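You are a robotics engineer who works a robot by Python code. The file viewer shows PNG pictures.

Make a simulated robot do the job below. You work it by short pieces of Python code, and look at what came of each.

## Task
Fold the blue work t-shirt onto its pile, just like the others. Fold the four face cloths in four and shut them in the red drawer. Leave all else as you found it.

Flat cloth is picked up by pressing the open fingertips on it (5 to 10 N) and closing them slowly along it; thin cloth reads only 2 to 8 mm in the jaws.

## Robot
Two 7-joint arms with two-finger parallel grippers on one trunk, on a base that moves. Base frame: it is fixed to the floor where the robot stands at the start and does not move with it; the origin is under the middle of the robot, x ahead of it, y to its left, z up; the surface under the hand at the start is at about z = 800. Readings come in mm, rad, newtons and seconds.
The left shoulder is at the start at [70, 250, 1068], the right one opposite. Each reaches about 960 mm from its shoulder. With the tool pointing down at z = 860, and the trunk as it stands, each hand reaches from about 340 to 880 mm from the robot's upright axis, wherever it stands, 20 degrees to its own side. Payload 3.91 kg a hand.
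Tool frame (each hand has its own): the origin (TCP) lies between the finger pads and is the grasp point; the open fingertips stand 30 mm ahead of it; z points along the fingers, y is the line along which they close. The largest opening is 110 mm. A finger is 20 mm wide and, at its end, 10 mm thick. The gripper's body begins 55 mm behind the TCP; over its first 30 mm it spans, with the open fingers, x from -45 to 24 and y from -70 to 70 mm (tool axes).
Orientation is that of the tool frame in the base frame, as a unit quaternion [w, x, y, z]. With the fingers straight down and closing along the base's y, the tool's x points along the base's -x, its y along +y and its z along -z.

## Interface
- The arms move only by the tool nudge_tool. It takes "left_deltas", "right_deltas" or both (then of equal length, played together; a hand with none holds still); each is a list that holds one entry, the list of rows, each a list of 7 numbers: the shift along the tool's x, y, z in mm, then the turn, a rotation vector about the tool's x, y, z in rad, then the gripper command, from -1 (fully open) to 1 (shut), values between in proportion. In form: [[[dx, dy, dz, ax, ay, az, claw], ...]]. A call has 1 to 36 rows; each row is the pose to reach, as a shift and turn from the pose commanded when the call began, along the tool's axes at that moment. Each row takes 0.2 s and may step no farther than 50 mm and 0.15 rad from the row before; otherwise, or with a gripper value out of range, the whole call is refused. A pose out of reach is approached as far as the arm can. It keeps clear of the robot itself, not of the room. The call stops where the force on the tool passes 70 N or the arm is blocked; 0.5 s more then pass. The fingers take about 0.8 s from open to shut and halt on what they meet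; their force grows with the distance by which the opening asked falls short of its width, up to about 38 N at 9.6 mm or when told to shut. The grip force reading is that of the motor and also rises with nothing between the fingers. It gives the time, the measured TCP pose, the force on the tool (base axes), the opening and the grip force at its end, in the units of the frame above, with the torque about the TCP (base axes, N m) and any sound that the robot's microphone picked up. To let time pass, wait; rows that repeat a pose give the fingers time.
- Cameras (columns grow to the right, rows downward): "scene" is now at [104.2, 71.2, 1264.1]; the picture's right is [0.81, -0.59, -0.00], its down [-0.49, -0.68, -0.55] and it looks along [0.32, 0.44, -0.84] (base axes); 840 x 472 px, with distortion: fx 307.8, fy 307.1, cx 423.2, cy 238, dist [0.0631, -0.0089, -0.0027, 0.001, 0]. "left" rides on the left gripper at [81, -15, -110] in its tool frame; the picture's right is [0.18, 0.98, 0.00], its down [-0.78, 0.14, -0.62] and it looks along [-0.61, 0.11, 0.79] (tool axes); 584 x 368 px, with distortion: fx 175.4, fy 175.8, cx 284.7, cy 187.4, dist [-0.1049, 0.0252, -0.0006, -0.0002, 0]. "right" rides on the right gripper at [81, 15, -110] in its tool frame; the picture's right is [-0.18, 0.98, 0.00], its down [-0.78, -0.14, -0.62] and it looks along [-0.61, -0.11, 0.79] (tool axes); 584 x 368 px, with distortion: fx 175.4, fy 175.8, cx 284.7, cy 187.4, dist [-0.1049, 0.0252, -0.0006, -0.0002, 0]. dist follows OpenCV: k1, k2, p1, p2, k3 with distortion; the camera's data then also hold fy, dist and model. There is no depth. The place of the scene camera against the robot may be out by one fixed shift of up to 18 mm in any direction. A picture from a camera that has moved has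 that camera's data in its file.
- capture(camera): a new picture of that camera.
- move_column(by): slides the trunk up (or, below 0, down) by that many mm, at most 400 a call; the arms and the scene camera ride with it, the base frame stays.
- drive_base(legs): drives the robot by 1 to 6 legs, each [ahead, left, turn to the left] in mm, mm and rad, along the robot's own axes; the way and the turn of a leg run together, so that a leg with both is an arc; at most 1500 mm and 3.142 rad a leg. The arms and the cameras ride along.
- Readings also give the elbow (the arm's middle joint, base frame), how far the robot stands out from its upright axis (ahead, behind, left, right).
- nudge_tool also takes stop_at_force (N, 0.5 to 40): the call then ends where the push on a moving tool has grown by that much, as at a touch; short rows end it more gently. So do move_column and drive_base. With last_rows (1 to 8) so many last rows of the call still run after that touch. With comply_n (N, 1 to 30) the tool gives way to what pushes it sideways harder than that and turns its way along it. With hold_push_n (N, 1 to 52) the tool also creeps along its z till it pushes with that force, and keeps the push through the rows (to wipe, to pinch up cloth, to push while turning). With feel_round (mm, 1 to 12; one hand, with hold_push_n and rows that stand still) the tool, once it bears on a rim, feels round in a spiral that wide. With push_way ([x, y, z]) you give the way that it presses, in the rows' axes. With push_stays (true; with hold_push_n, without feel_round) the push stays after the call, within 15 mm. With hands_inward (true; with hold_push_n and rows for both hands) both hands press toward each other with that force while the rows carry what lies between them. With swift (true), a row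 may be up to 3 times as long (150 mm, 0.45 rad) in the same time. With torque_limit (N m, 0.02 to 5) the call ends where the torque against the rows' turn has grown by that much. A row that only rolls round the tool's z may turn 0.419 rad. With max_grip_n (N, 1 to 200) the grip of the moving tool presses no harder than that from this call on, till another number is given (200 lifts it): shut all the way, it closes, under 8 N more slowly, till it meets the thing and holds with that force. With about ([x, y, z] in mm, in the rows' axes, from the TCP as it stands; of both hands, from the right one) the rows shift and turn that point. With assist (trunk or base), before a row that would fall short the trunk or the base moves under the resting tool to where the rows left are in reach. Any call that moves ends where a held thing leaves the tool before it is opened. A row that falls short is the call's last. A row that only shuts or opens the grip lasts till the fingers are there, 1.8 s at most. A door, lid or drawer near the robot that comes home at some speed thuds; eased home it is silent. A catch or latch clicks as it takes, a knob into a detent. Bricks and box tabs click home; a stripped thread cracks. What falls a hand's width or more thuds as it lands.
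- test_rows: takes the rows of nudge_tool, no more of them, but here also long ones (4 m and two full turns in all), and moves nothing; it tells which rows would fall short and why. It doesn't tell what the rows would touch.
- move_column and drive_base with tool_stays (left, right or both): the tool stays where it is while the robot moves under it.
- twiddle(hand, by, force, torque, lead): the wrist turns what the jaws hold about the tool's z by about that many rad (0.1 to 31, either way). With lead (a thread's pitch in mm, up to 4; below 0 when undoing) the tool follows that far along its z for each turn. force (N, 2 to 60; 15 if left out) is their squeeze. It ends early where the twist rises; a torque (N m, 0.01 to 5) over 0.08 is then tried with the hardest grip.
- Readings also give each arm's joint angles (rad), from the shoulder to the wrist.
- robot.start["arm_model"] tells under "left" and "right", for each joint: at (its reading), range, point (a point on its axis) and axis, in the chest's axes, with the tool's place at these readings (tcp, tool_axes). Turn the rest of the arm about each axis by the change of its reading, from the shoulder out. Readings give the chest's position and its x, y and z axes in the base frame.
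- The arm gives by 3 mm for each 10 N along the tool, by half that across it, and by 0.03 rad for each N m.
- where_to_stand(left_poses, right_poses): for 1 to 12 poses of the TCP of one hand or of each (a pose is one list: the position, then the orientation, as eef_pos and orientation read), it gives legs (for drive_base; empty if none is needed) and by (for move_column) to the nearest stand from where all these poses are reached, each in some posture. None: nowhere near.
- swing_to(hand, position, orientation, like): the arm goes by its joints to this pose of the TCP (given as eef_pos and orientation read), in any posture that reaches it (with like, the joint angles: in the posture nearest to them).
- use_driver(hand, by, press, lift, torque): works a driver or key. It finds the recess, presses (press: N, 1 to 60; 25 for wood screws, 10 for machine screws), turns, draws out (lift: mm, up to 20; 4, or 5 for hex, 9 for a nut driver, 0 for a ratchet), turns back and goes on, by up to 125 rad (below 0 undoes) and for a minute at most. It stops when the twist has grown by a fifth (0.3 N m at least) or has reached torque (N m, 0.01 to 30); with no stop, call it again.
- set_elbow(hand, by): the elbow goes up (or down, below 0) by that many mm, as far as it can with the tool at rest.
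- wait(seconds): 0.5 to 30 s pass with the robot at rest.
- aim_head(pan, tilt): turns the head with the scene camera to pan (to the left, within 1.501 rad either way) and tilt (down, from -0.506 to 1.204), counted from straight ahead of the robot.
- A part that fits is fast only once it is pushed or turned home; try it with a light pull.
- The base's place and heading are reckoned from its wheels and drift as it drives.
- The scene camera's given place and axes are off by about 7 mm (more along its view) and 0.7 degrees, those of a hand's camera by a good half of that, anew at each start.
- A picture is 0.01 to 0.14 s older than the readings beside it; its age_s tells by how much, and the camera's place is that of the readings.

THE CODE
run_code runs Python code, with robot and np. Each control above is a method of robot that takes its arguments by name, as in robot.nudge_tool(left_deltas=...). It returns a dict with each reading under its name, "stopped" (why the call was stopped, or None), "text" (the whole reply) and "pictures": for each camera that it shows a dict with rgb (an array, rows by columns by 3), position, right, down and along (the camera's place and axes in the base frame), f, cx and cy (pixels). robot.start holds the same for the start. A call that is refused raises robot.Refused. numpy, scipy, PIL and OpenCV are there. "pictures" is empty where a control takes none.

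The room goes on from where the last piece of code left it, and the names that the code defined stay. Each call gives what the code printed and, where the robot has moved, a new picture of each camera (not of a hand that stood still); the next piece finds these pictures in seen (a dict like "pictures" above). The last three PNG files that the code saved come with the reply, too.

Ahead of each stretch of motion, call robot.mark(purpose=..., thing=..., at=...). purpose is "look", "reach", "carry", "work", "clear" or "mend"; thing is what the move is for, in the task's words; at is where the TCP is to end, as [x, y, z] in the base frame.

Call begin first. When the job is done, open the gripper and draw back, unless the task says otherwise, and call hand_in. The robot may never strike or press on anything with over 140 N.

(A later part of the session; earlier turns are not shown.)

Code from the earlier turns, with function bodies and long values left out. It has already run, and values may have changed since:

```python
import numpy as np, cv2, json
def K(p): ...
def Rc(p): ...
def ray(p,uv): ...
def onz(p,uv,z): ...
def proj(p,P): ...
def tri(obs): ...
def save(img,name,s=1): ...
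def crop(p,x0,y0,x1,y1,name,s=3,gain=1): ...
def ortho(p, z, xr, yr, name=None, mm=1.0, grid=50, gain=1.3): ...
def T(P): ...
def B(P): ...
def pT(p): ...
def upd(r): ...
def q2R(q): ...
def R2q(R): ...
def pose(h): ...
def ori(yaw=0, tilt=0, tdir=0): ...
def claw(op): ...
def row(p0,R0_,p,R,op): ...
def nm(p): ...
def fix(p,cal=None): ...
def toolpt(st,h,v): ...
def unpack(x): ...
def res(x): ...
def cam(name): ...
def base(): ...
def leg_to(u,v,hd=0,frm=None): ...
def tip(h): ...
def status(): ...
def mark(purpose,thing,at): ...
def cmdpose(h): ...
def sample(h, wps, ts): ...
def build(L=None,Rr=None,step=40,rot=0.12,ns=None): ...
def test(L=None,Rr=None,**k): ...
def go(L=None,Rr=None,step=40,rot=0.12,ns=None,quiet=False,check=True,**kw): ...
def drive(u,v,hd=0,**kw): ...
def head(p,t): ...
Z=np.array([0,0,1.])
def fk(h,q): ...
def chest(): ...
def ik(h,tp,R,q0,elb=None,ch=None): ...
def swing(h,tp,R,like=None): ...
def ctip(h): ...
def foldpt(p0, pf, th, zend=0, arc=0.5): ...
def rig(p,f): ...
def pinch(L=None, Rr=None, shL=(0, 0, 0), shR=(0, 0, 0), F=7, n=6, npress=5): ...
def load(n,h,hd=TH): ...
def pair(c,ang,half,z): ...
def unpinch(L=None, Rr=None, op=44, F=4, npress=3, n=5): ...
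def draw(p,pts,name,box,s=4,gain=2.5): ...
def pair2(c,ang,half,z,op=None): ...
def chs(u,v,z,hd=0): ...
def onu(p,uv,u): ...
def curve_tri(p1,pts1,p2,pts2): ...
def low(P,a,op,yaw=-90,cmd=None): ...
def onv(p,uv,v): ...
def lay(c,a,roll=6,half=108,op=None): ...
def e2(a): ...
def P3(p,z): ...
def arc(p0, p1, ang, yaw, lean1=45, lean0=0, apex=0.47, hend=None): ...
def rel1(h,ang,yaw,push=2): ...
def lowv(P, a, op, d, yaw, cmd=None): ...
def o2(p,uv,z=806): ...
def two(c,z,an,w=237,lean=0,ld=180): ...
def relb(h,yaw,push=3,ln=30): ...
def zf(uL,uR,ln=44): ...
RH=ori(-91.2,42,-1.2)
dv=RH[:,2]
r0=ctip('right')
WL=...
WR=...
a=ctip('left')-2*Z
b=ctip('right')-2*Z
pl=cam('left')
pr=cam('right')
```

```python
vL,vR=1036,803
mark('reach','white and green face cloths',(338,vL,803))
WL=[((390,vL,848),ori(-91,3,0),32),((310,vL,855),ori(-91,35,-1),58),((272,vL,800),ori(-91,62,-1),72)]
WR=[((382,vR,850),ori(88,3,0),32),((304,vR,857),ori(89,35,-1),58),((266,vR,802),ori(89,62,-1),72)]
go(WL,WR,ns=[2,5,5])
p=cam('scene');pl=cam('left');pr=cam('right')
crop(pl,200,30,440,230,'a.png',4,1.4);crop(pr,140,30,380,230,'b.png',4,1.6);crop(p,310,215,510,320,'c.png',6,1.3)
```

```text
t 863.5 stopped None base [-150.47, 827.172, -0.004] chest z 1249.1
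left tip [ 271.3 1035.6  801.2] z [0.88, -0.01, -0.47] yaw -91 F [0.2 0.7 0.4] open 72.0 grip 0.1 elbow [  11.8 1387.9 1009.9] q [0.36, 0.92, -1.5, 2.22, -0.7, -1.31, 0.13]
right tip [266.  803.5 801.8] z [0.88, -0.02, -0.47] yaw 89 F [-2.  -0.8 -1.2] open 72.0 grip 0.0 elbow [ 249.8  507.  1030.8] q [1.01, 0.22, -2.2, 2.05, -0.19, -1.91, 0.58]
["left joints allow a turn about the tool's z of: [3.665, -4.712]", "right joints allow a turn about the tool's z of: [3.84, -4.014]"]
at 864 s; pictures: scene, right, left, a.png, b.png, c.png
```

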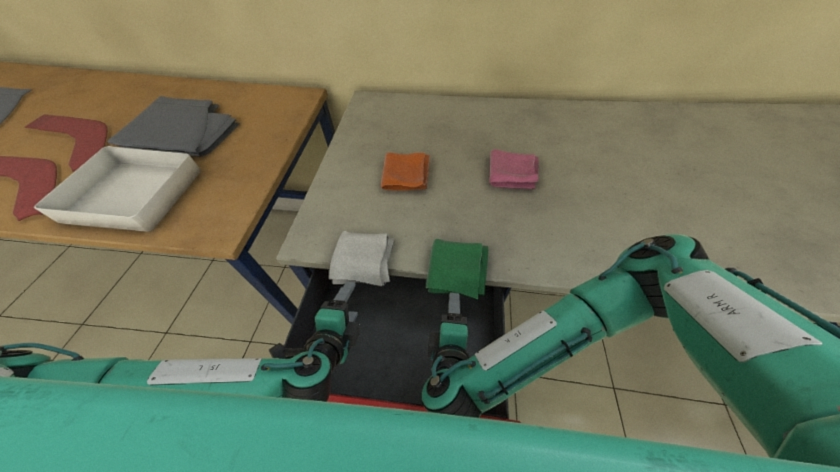

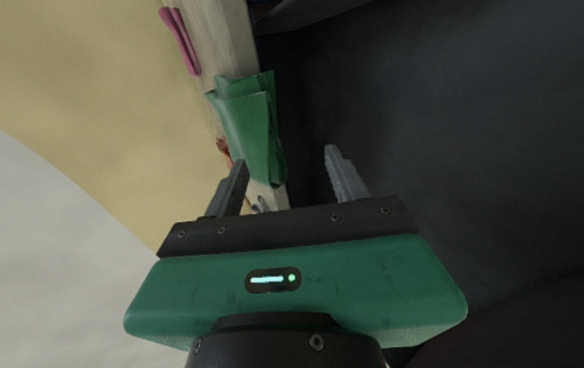

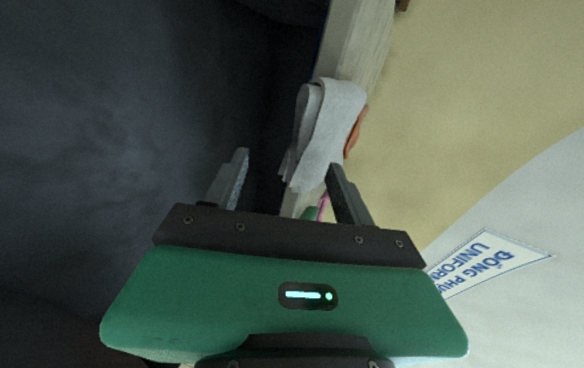

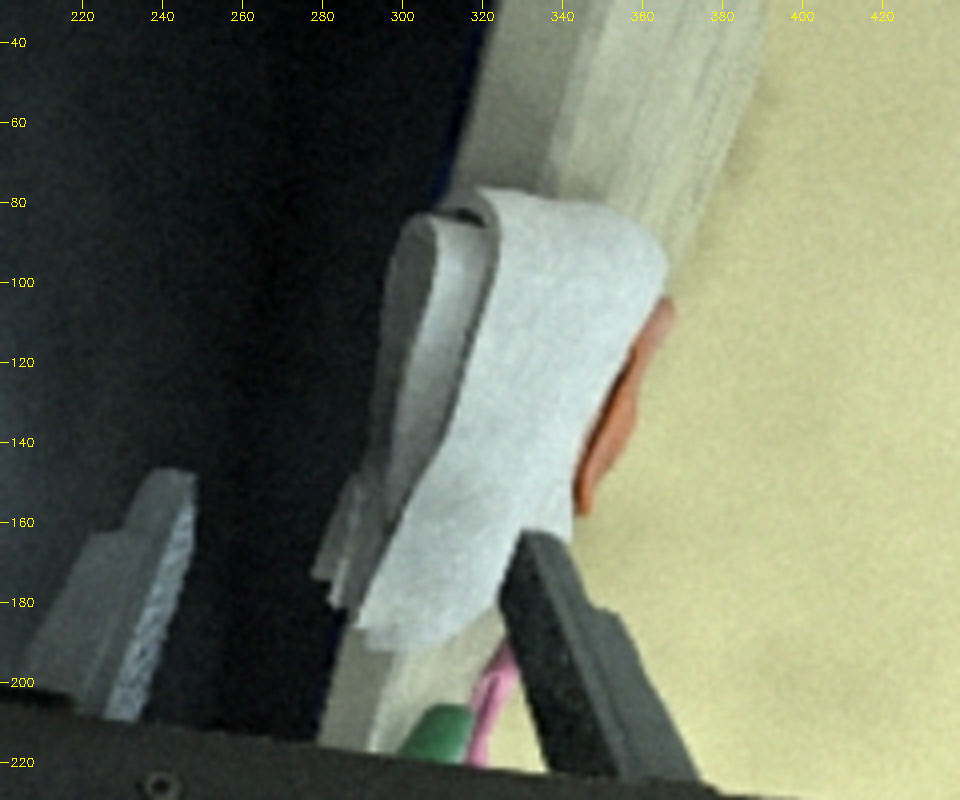

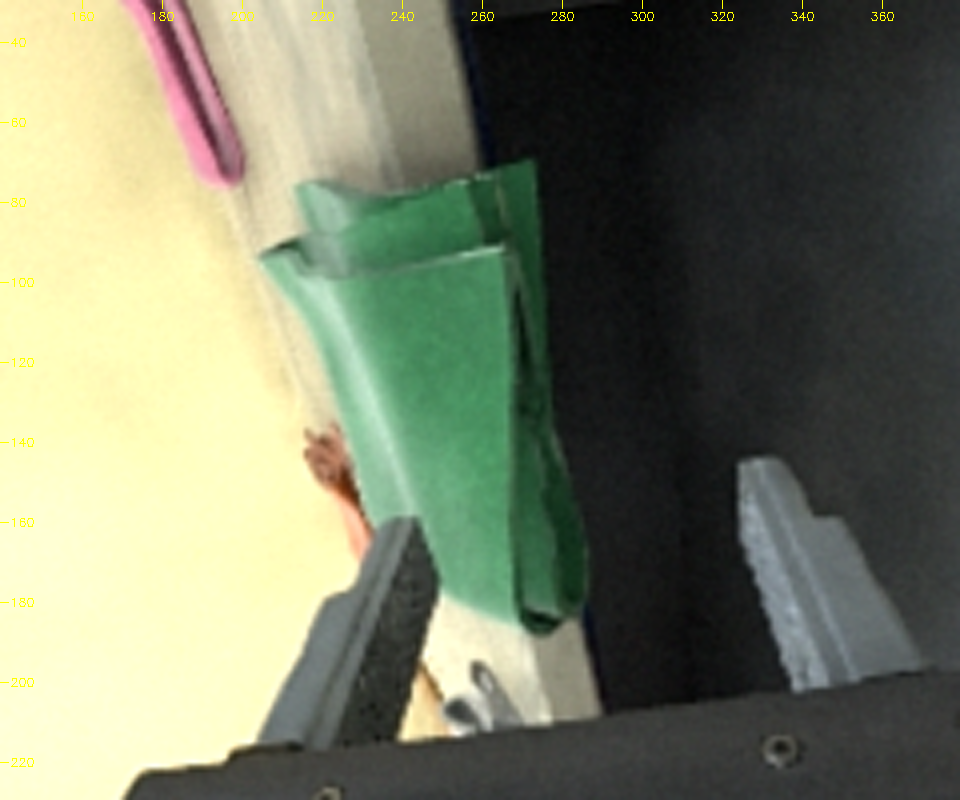

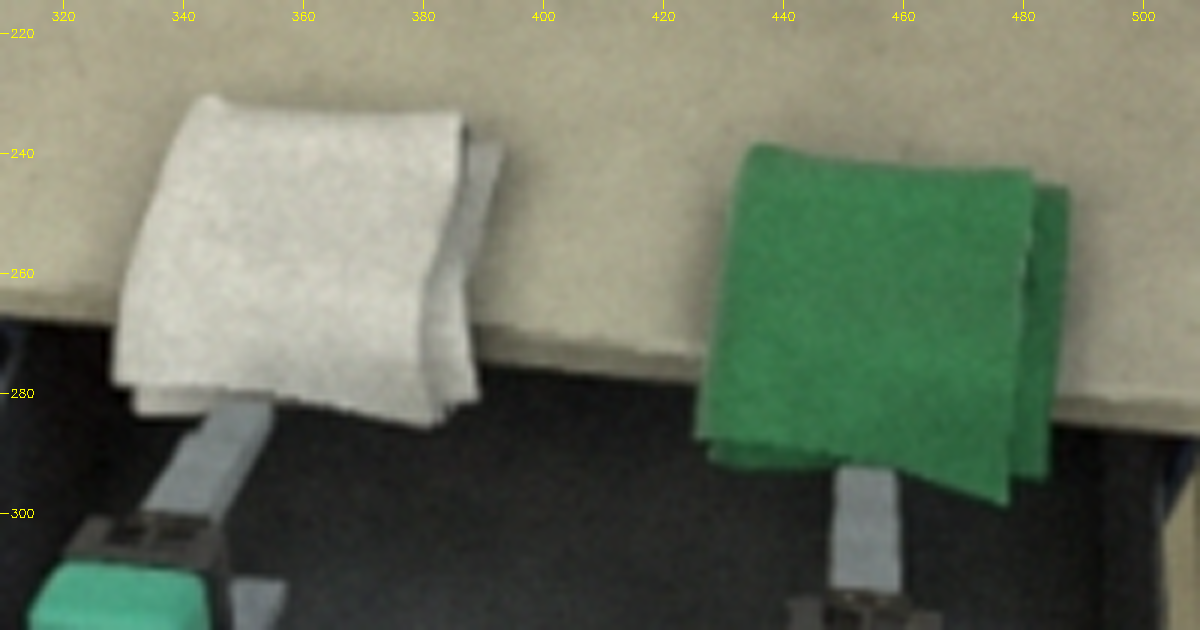

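```python
for uv in[(292,135),(311,138),(345,135)]:print('L',onv(pl,uv,1036).round())
for uv in[(279,140),(267,140),(228,135)]:print('R',onv(pr,uv,803).round())
print('edge L',tri([(pl,(341,55)),(p,(312,263))]))
for uv in[(341,55),(294,205)]:print(onz(pl,uv,802).round())
for uv in[(317,55),(281,205)]:print(onz(pl,uv,774).round())
for uv in[(235,55),(276,200)]:print(onz(pr,uv,802).round())
for uv in[(257,55),(288,200)]:print(onz(pr,uv,774).round())
save(np.clip(pl['rgb'][:230,:330].astype(float)*5,0,255).astype(np.uint8).repeat(3,0).repeat(3,1),'a.png')
```

```text
L [ 340. 1036.  771.]
L [ 353. 1036.  792.]
L [ 411. 1036.  825.]
R [320. 803. 779.]
R [333. 803. 789.]
R [410. 803. 823.]
edge L (array([ 349.2, 1137.4,  805.5]), [10.2, 10.2])
[ 343. 1128.  802.]
[326. 942. 802.]
[ 355. 1124.  774.]
[347. 908. 774.]
[324. 712. 802.]
[323. 888. 802.]
[343. 715. 774.]
[350. 923. 774.]
at 864 s; pictures: a.png
```

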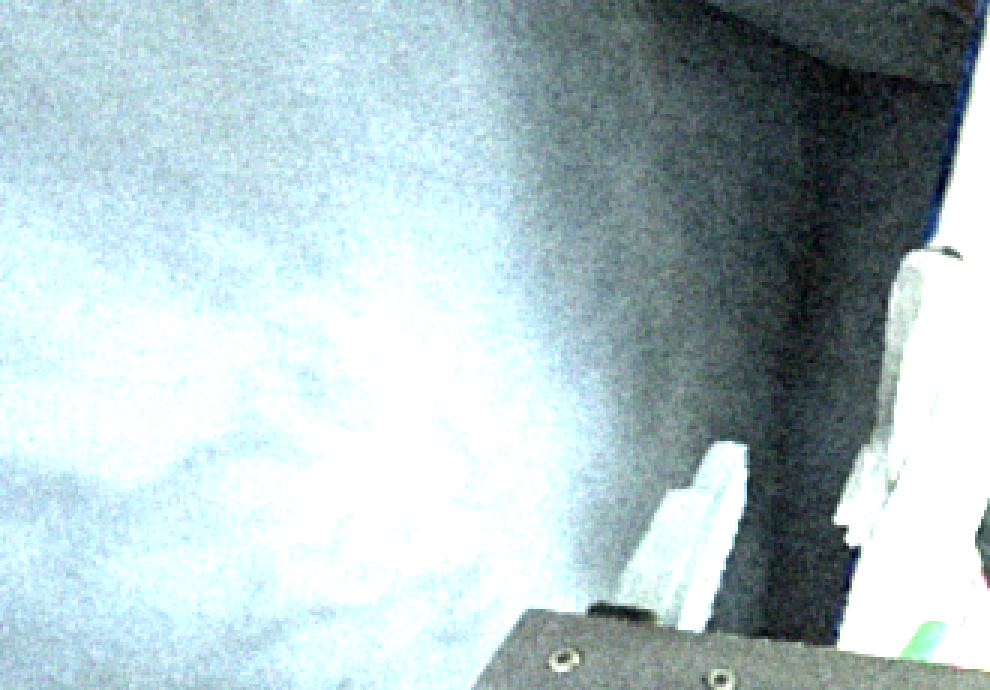

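```python
RL=ori(-91,74,-1);RR=ori(89,74,-1)
WL=[((305,vL,798),ori(-91,72,-1),74),((345,vL,800),RL,70),((346,vL,805),RL,0),(None,None,0)]
WR=[((298,vR,800),ori(89,72,-1),74),((338,vR,802),RR,70),((339,vR,807),RR,0),(None,None,0)]
go(WL,WR,ns=[3,3,6,2])
p=cam('scene');pl=cam('left');pr=cam('right')
crop(pl,200,10,440,230,'a.png',4,1.4);crop(pr,140,10,380,230,'b.png',4,1.6);crop(p,310,215,510,320,'c.png',6,1.3)
```

```text
t 868.0 stopped None base [-150.508, 827.08, -0.004] chest z 1248.5
left tip [ 346.3 1036.1  806.4] z [0.96, -0.01, -0.28] yaw -91 F [-1.4 -0.   5.2] open 11.5 grip 37.9 elbow [  33.2 1371.3  997. ] q [0.41, 0.86, -1.46, 2.04, -0.85, -1.23, 0.24]
right tip [338.  802.7 807.7] z [0.96, -0.01, -0.27] yaw 89 F [-3.3 -0.9  0.7] open 12.9 grip 35.9 elbow [ 224.6  477.2 1006.9] q [0.92, 0.3, -2.07, 1.88, -0.48, -1.79, 0.44]
["left joints allow a turn about the tool's z of: [3.84, -4.712]", "right joints allow a turn about the tool's z of: [3.491, -4.014]"]
at 868 s; pictures: scene, right, left, a.png, b.png, c.png
```

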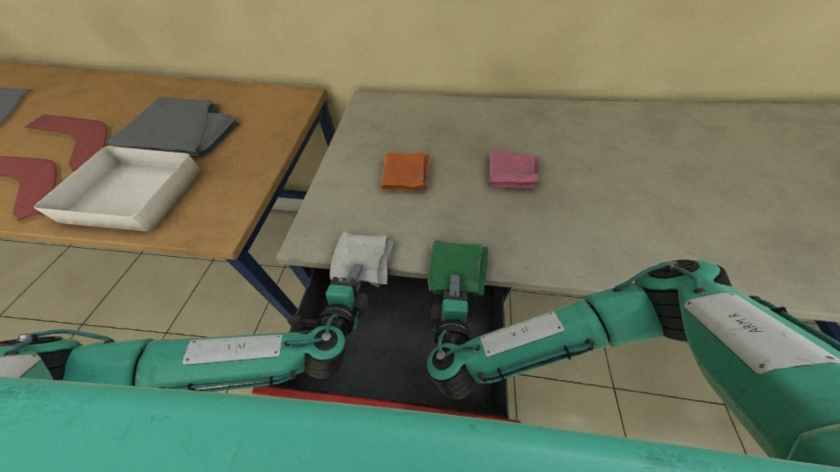

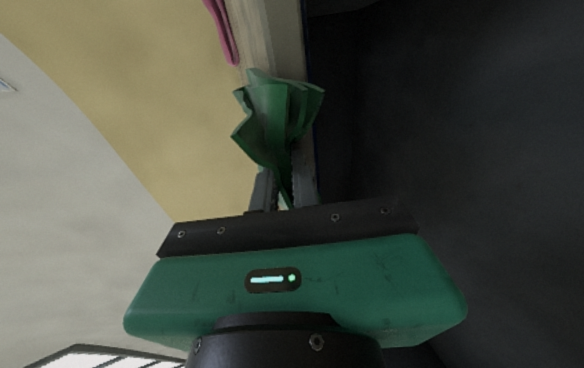

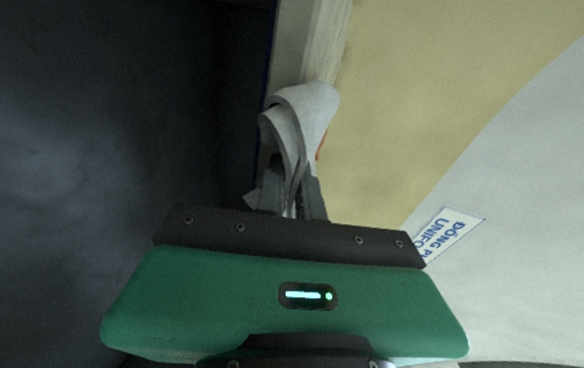

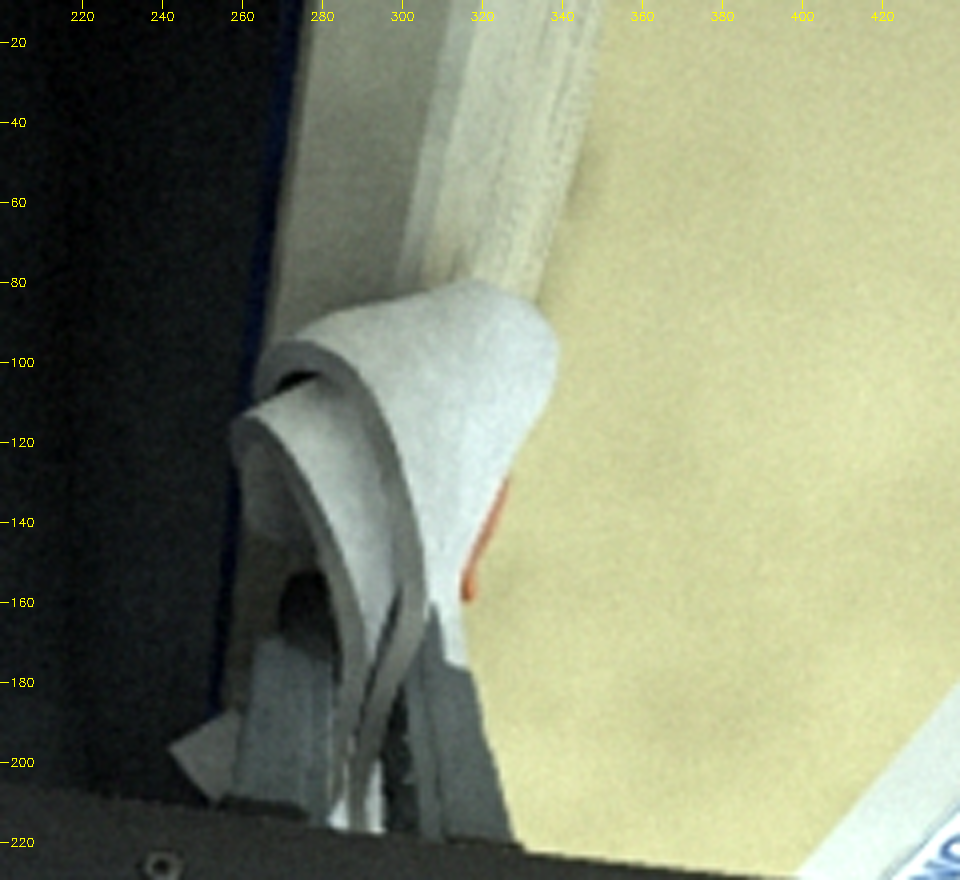

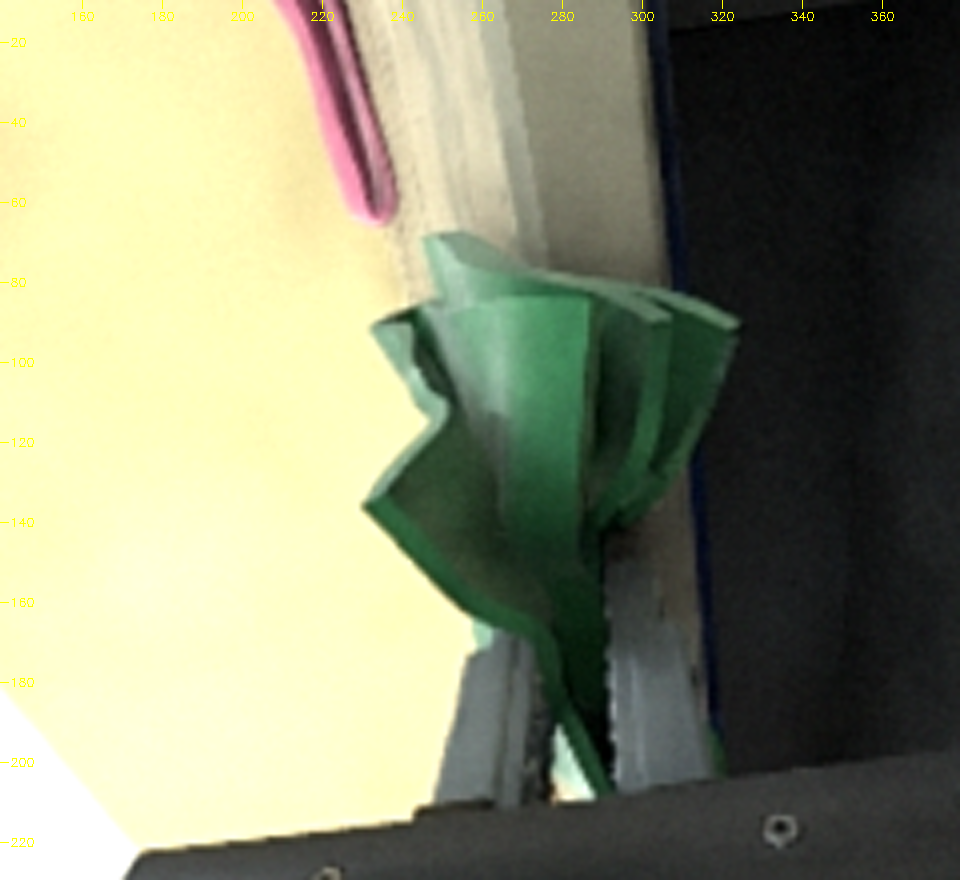

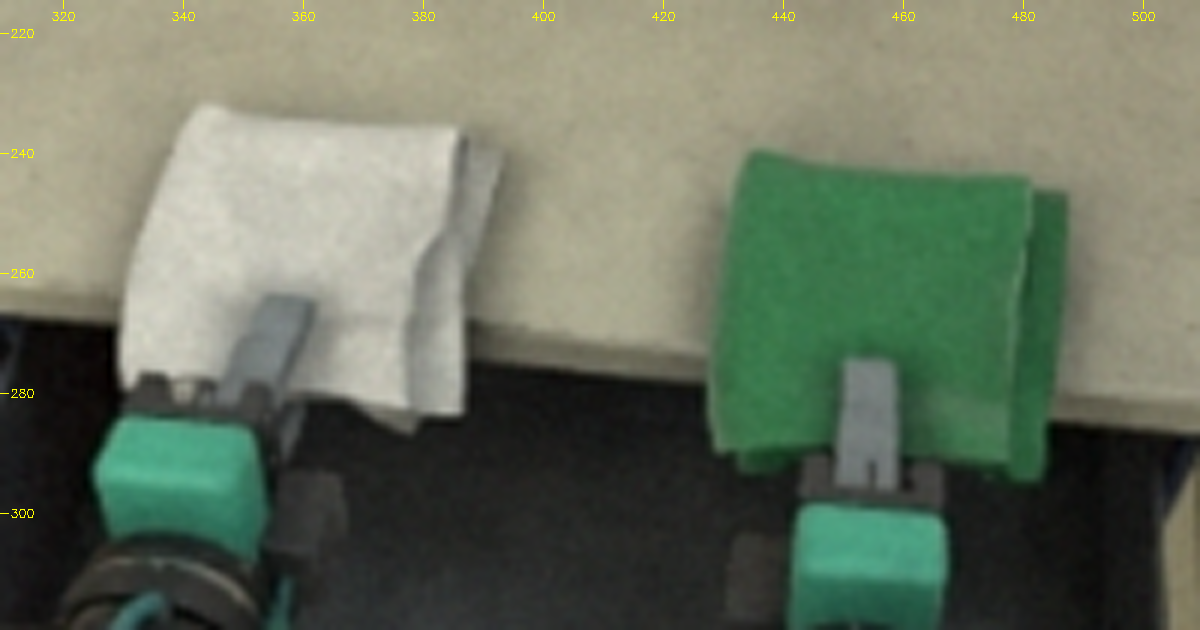

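```python
mark('carry','white and green face cloths',(290,1036,650))
WL=[((325,vL,814),ori(-91,72,-1),0),((232,vL+2,812),ori(-91,66,-1),0),((232,vL+2,795),ori(-91,63,-1),0)]
WR=[((319,vR,815),ori(89,72,-1),0),((226,vR+2,813),ori(89,66,-1),0),((226,vR+2,796),ori(89,63,-1),0)]
go(WL,WR,ns=[2,6,2])
p=cam('scene');pl=cam('left');pr=cam('right')
crop(pl,160,10,400,230,'a.png',4,1.8);crop(pr,180,10,420,230,'b.png',4,2);crop(p,300,255,510,365,'c.png',6,1.4)
```

```text
t 870.5 stopped None base [-150.377, 827.133, -0.004] chest z 1248.9
left tip [ 231.9 1038.2  793.9] z [0.89, -0.02, -0.45] yaw -91 F [-0.2  0.8  0. ] open 11.2 grip 37.5 elbow [ -10.2 1391.7 1007. ] q [0.27, 0.94, -1.53, 2.23, -0.82, -1.34, 0.17]
right tip [226.6 805.  796.8] z [0.89, -0.02, -0.46] yaw 89 F [-2.  -0.8 -1.4] open 12.9 grip 35.9 elbow [103.2 446.8 918. ] q [0.51, 0.39, -1.79, 2.06, -0.66, -1.79, 0.11]
["left joints allow a turn about the tool's z of: [3.665, -4.712]", "right joints allow a turn about the tool's z of: [3.665, -3.665]"]
at 871 s; pictures: scene, right, left, a.png, b.png, c.png
```

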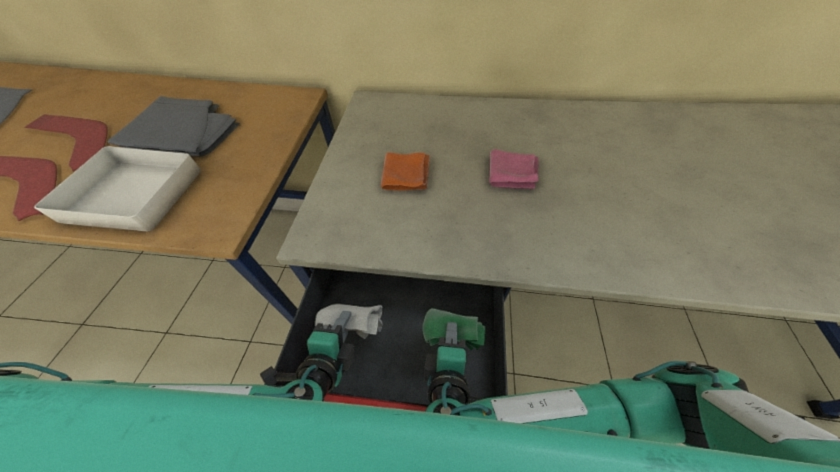

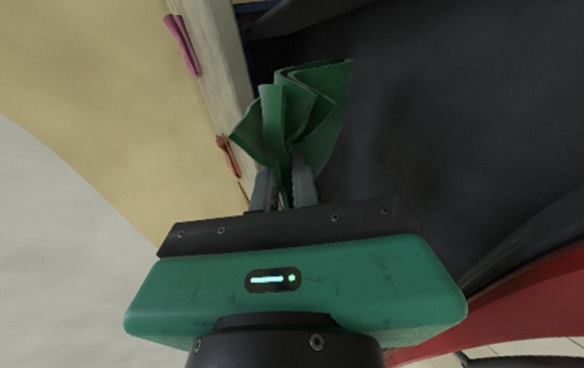

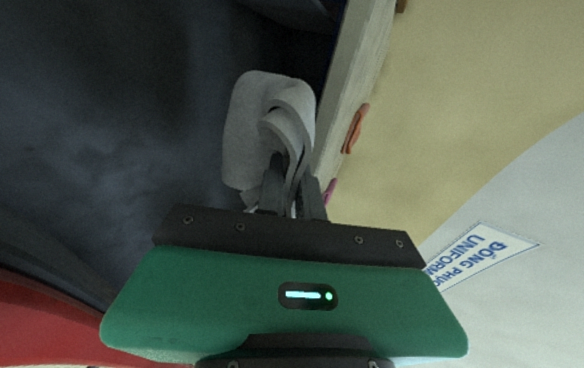

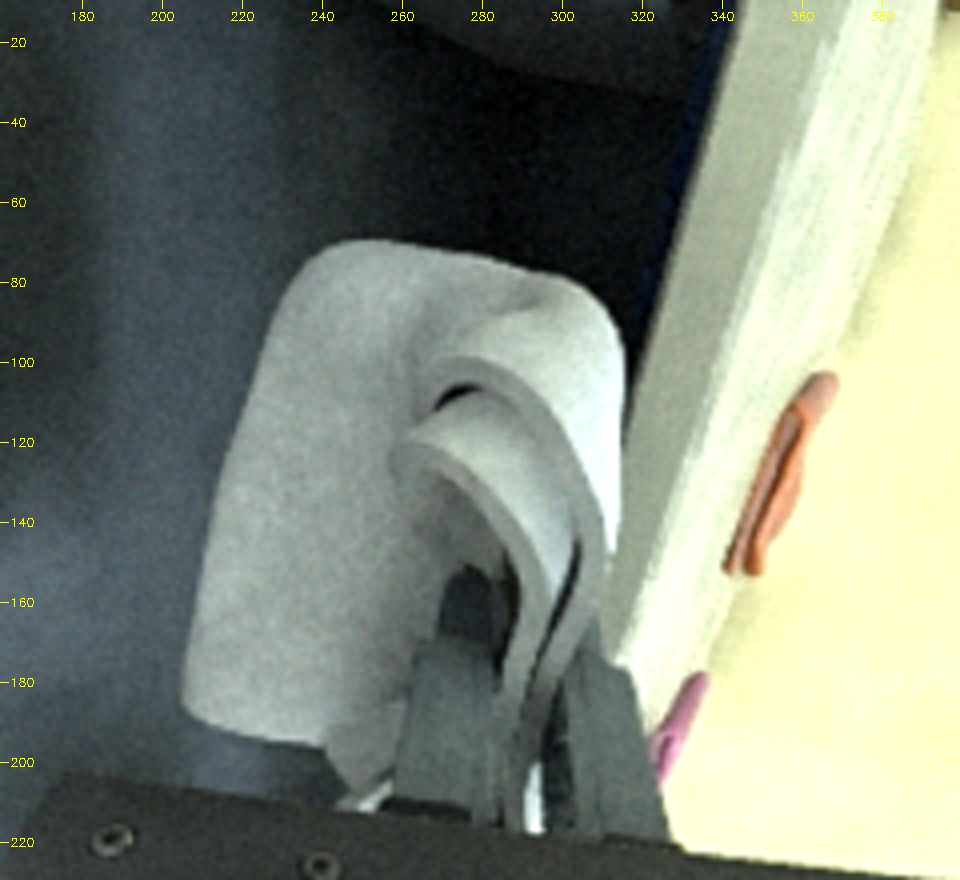

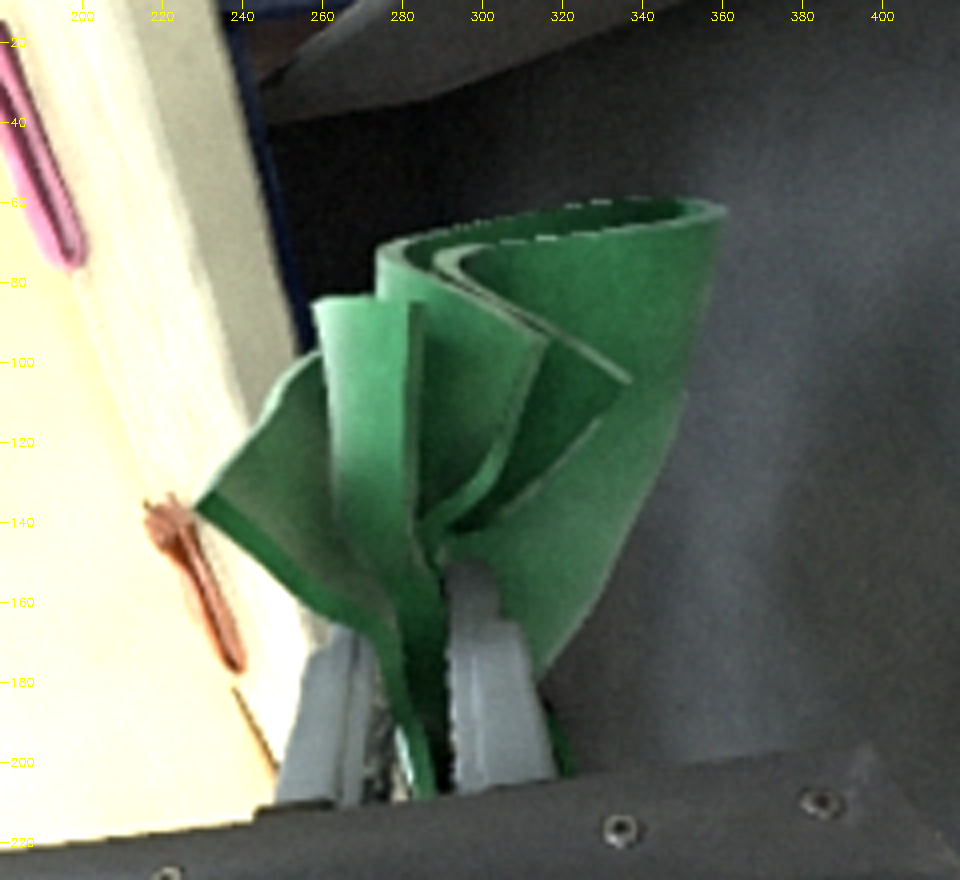

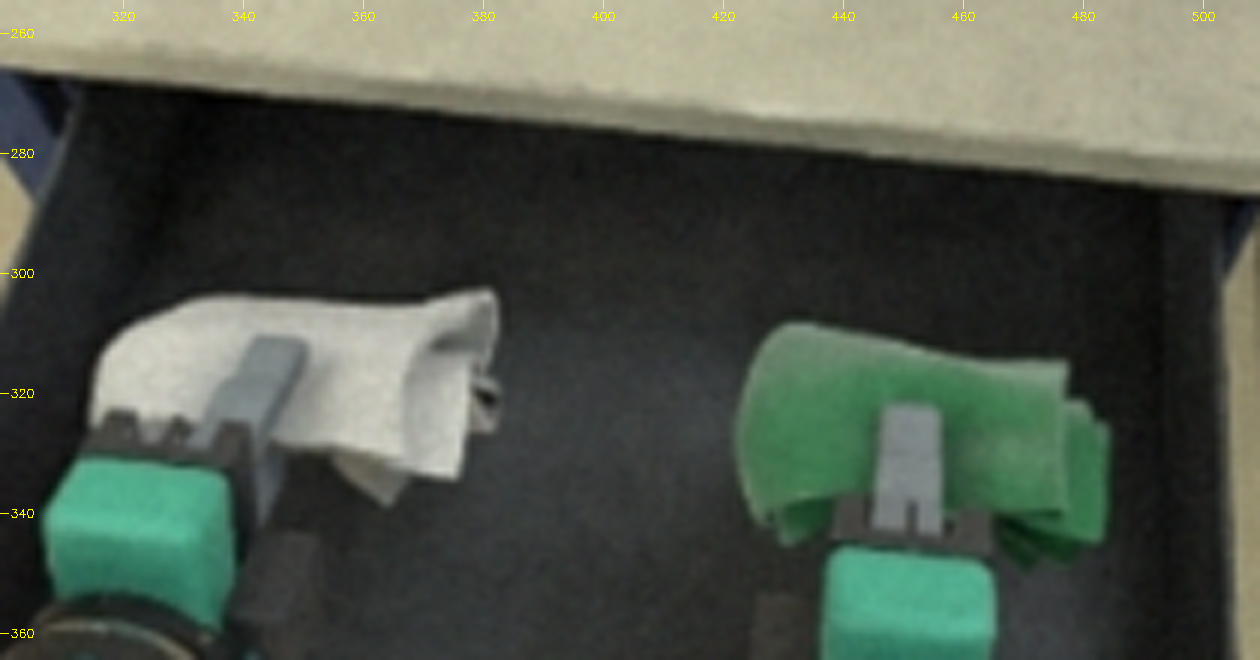

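```python
print('L',onv(pl,(238,74),1103).round(),onv(pl,(206,186),968).round(),onv(pl,(222,125),1036).round())
print('R',onv(pr,(360,62),735).round(),onv(pr,(345,125),803).round(),onv(pr,(314,180),870).round())
print(pl['position'],pr['position'])
im=np.clip(cv2.GaussianBlur(pr['rgb'].astype(float),(0,0),1)*5,0,255).astype(np.uint8);q=dict(pr);q['rgb']=im;crop(q,230,0,584,260,'a.png',3,1)
im=np.clip(cv2.GaussianBlur(pl['rgb'].astype(float),(0,0),1)*5,0,255).astype(np.uint8);q=dict(pl);q['rgb']=im;crop(q,0,0,354,260,'b.png',3,1)
```

```text
L [ 226. 1103.  739.] [221. 968. 692.] [ 263. 1036.  684.]
R [191. 735. 743.] [253. 803. 697.] [266. 870. 741.]
[ 103.4 1122.7  842.1] [ 93.8 727.6 846.9]
at 871 s; pictures: a.png, b.png
```

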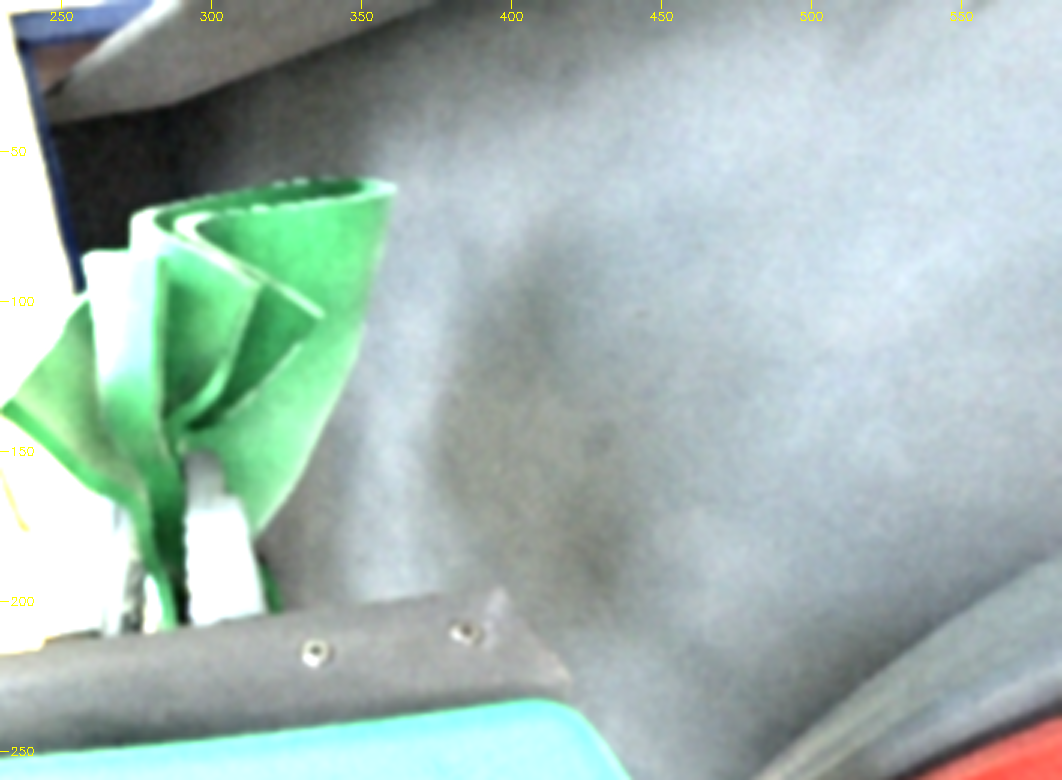

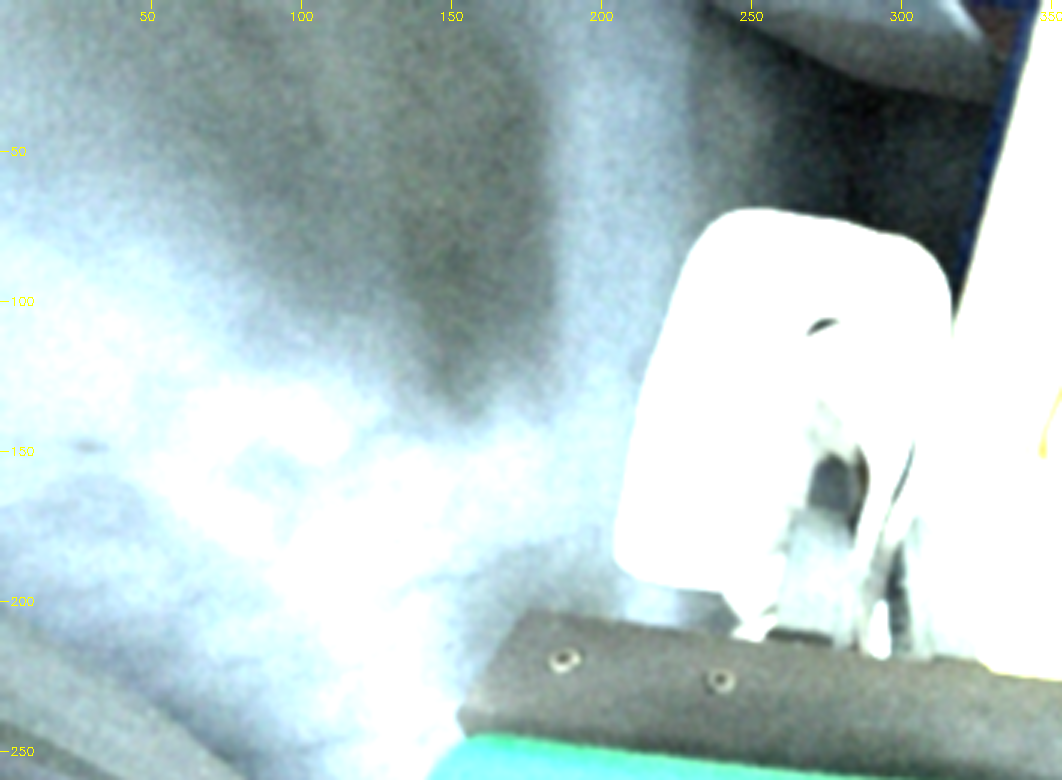

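```python
for zf_ in(635,642):
    print(zf_,onz(pr,(298,48),zf_).round(),onz(pl,(280,50),zf_).round(), 'front',onz(pr,(482,258),zf_).round(),onz(pr,(584,172),zf_).round())
# wall top lines
print(onv(pr,(290,33),688).round(),onv(pr,(370,0),688).round(),onv(pr,(250,40),688).round(),onv(pr,(255,25),688).round(),onv(pr,(280,2),688).round())
print(onv(pl,(283,22),1167).round(),onv(pl,(240,0),1167).round(),onv(pl,(330,33),1167).round(),onv(pl,(322,12),1167).round())
q=dict(pr);q['rgb']=np.clip(cv2.GaussianBlur(pr['rgb'].astype(float),(0,0),0.7)*7,0,255).astype(np.uint8);crop(q,230,0,380,100,'a.png',7,1)
q=dict(pl);q['rgb']=np.clip(cv2.GaussianBlur(pl['rgb'].astype(float),(0,0),0.7)*9,0,255).astype(np.uint8);crop(q,200,0,350,100,'b.png',7,1)
```

```text
635 [443. 708. 635.] [ 474. 1125.  635.] front [ 91. 936. 635.] [ 92. 821. 635.]
642 [431. 709. 642.] [ 462. 1125.  642.] front [ 91. 929. 642.] [ 92. 818. 642.]
[405. 688. 669.] [263. 688. 654.] [411. 688. 736.] [315. 688. 761.] [250. 688. 763.]
[ 451. 1167.  647.] [ 329. 1167.  653.] [ 494. 1167.  721.] [ 345. 1167.  753.]
at 871 s; pictures: a.png, b.png
```

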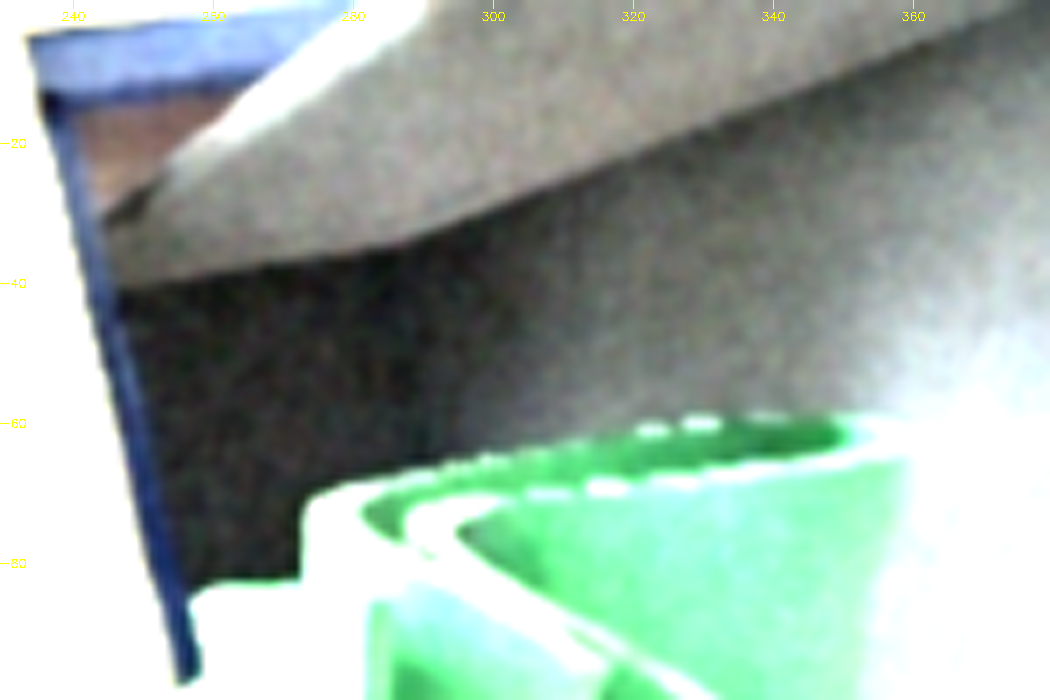

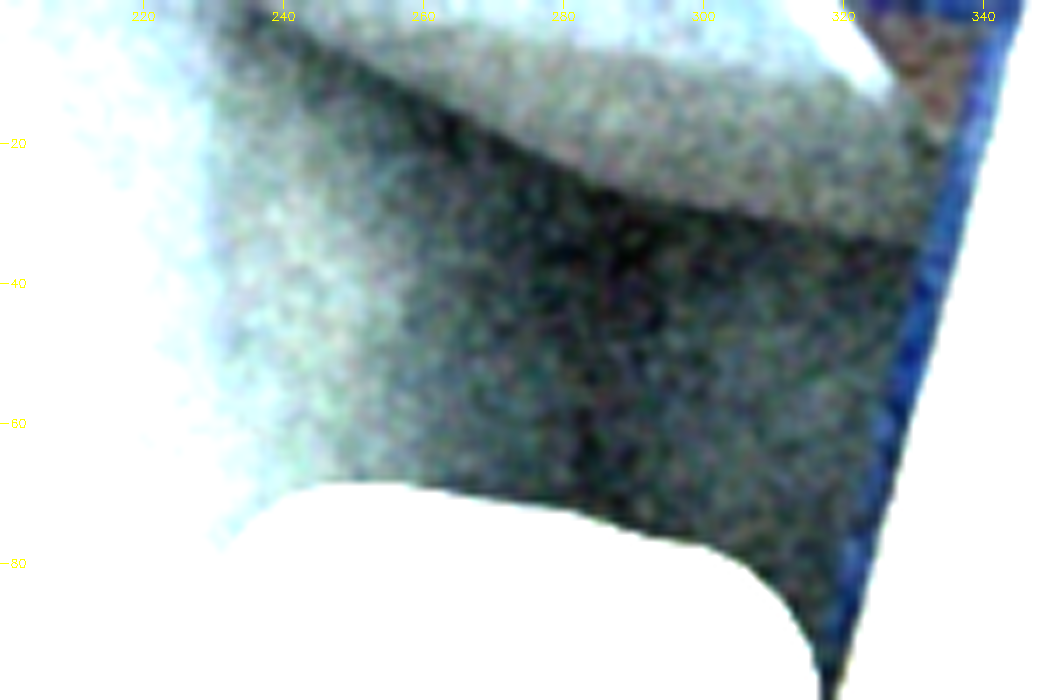

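```python
path=[(298,774,63),(331,738,62),(300,715,55),(268,688,43),(246,663,33)]
WL=[((u,1040,z),ori(-91,l,-1),0) for u,z,l in path];WR=[((u-6,806,z+2),ori(89,l,-1),0) for u,z,l in path]
mark('carry','white and green face cloths',(246,1040,663))
go(WL,WR,ns=[3,3,3,3,3])
p=cam('scene');pl=cam('left');pr=cam('right')
crop(pl,180,30,420,230,'a.png',4,1.8);crop(pr,160,30,400,230,'b.png',4,2.2);crop(p,300,255,510,385,'c.png',6,1.5)
```

```text
t 876.2 stopped None base [-150.377, 827.133, -0.004] chest z 1248.6
left tip [ 246.3 1040.5  662.3] z [0.55, -0.0, -0.84] yaw -91 F [-0.2  0.5  0.3] open 10.9 grip 36.6 elbow [  35.1 1368.4  996.1] q [0.42, 0.85, -1.51, 2.0, -0.13, -1.13, -0.0]
right tip [239.8 806.5 665.2] z [0.55, -0.01, -0.84] yaw 89 F [-0.4 -0.4 -0.3] open 12.6 grip 34.6 elbow [105.3 444.1 919.8] q [0.51, 0.4, -1.64, 1.84, -0.1, -1.46, 0.09]
["left joints allow a turn about the tool's z of: [3.665, -4.538]", "right joints allow a turn about the tool's z of: [3.84, -4.014]"]
at 877 s; pictures: scene, right, left, a.png, b.png, c.png
```

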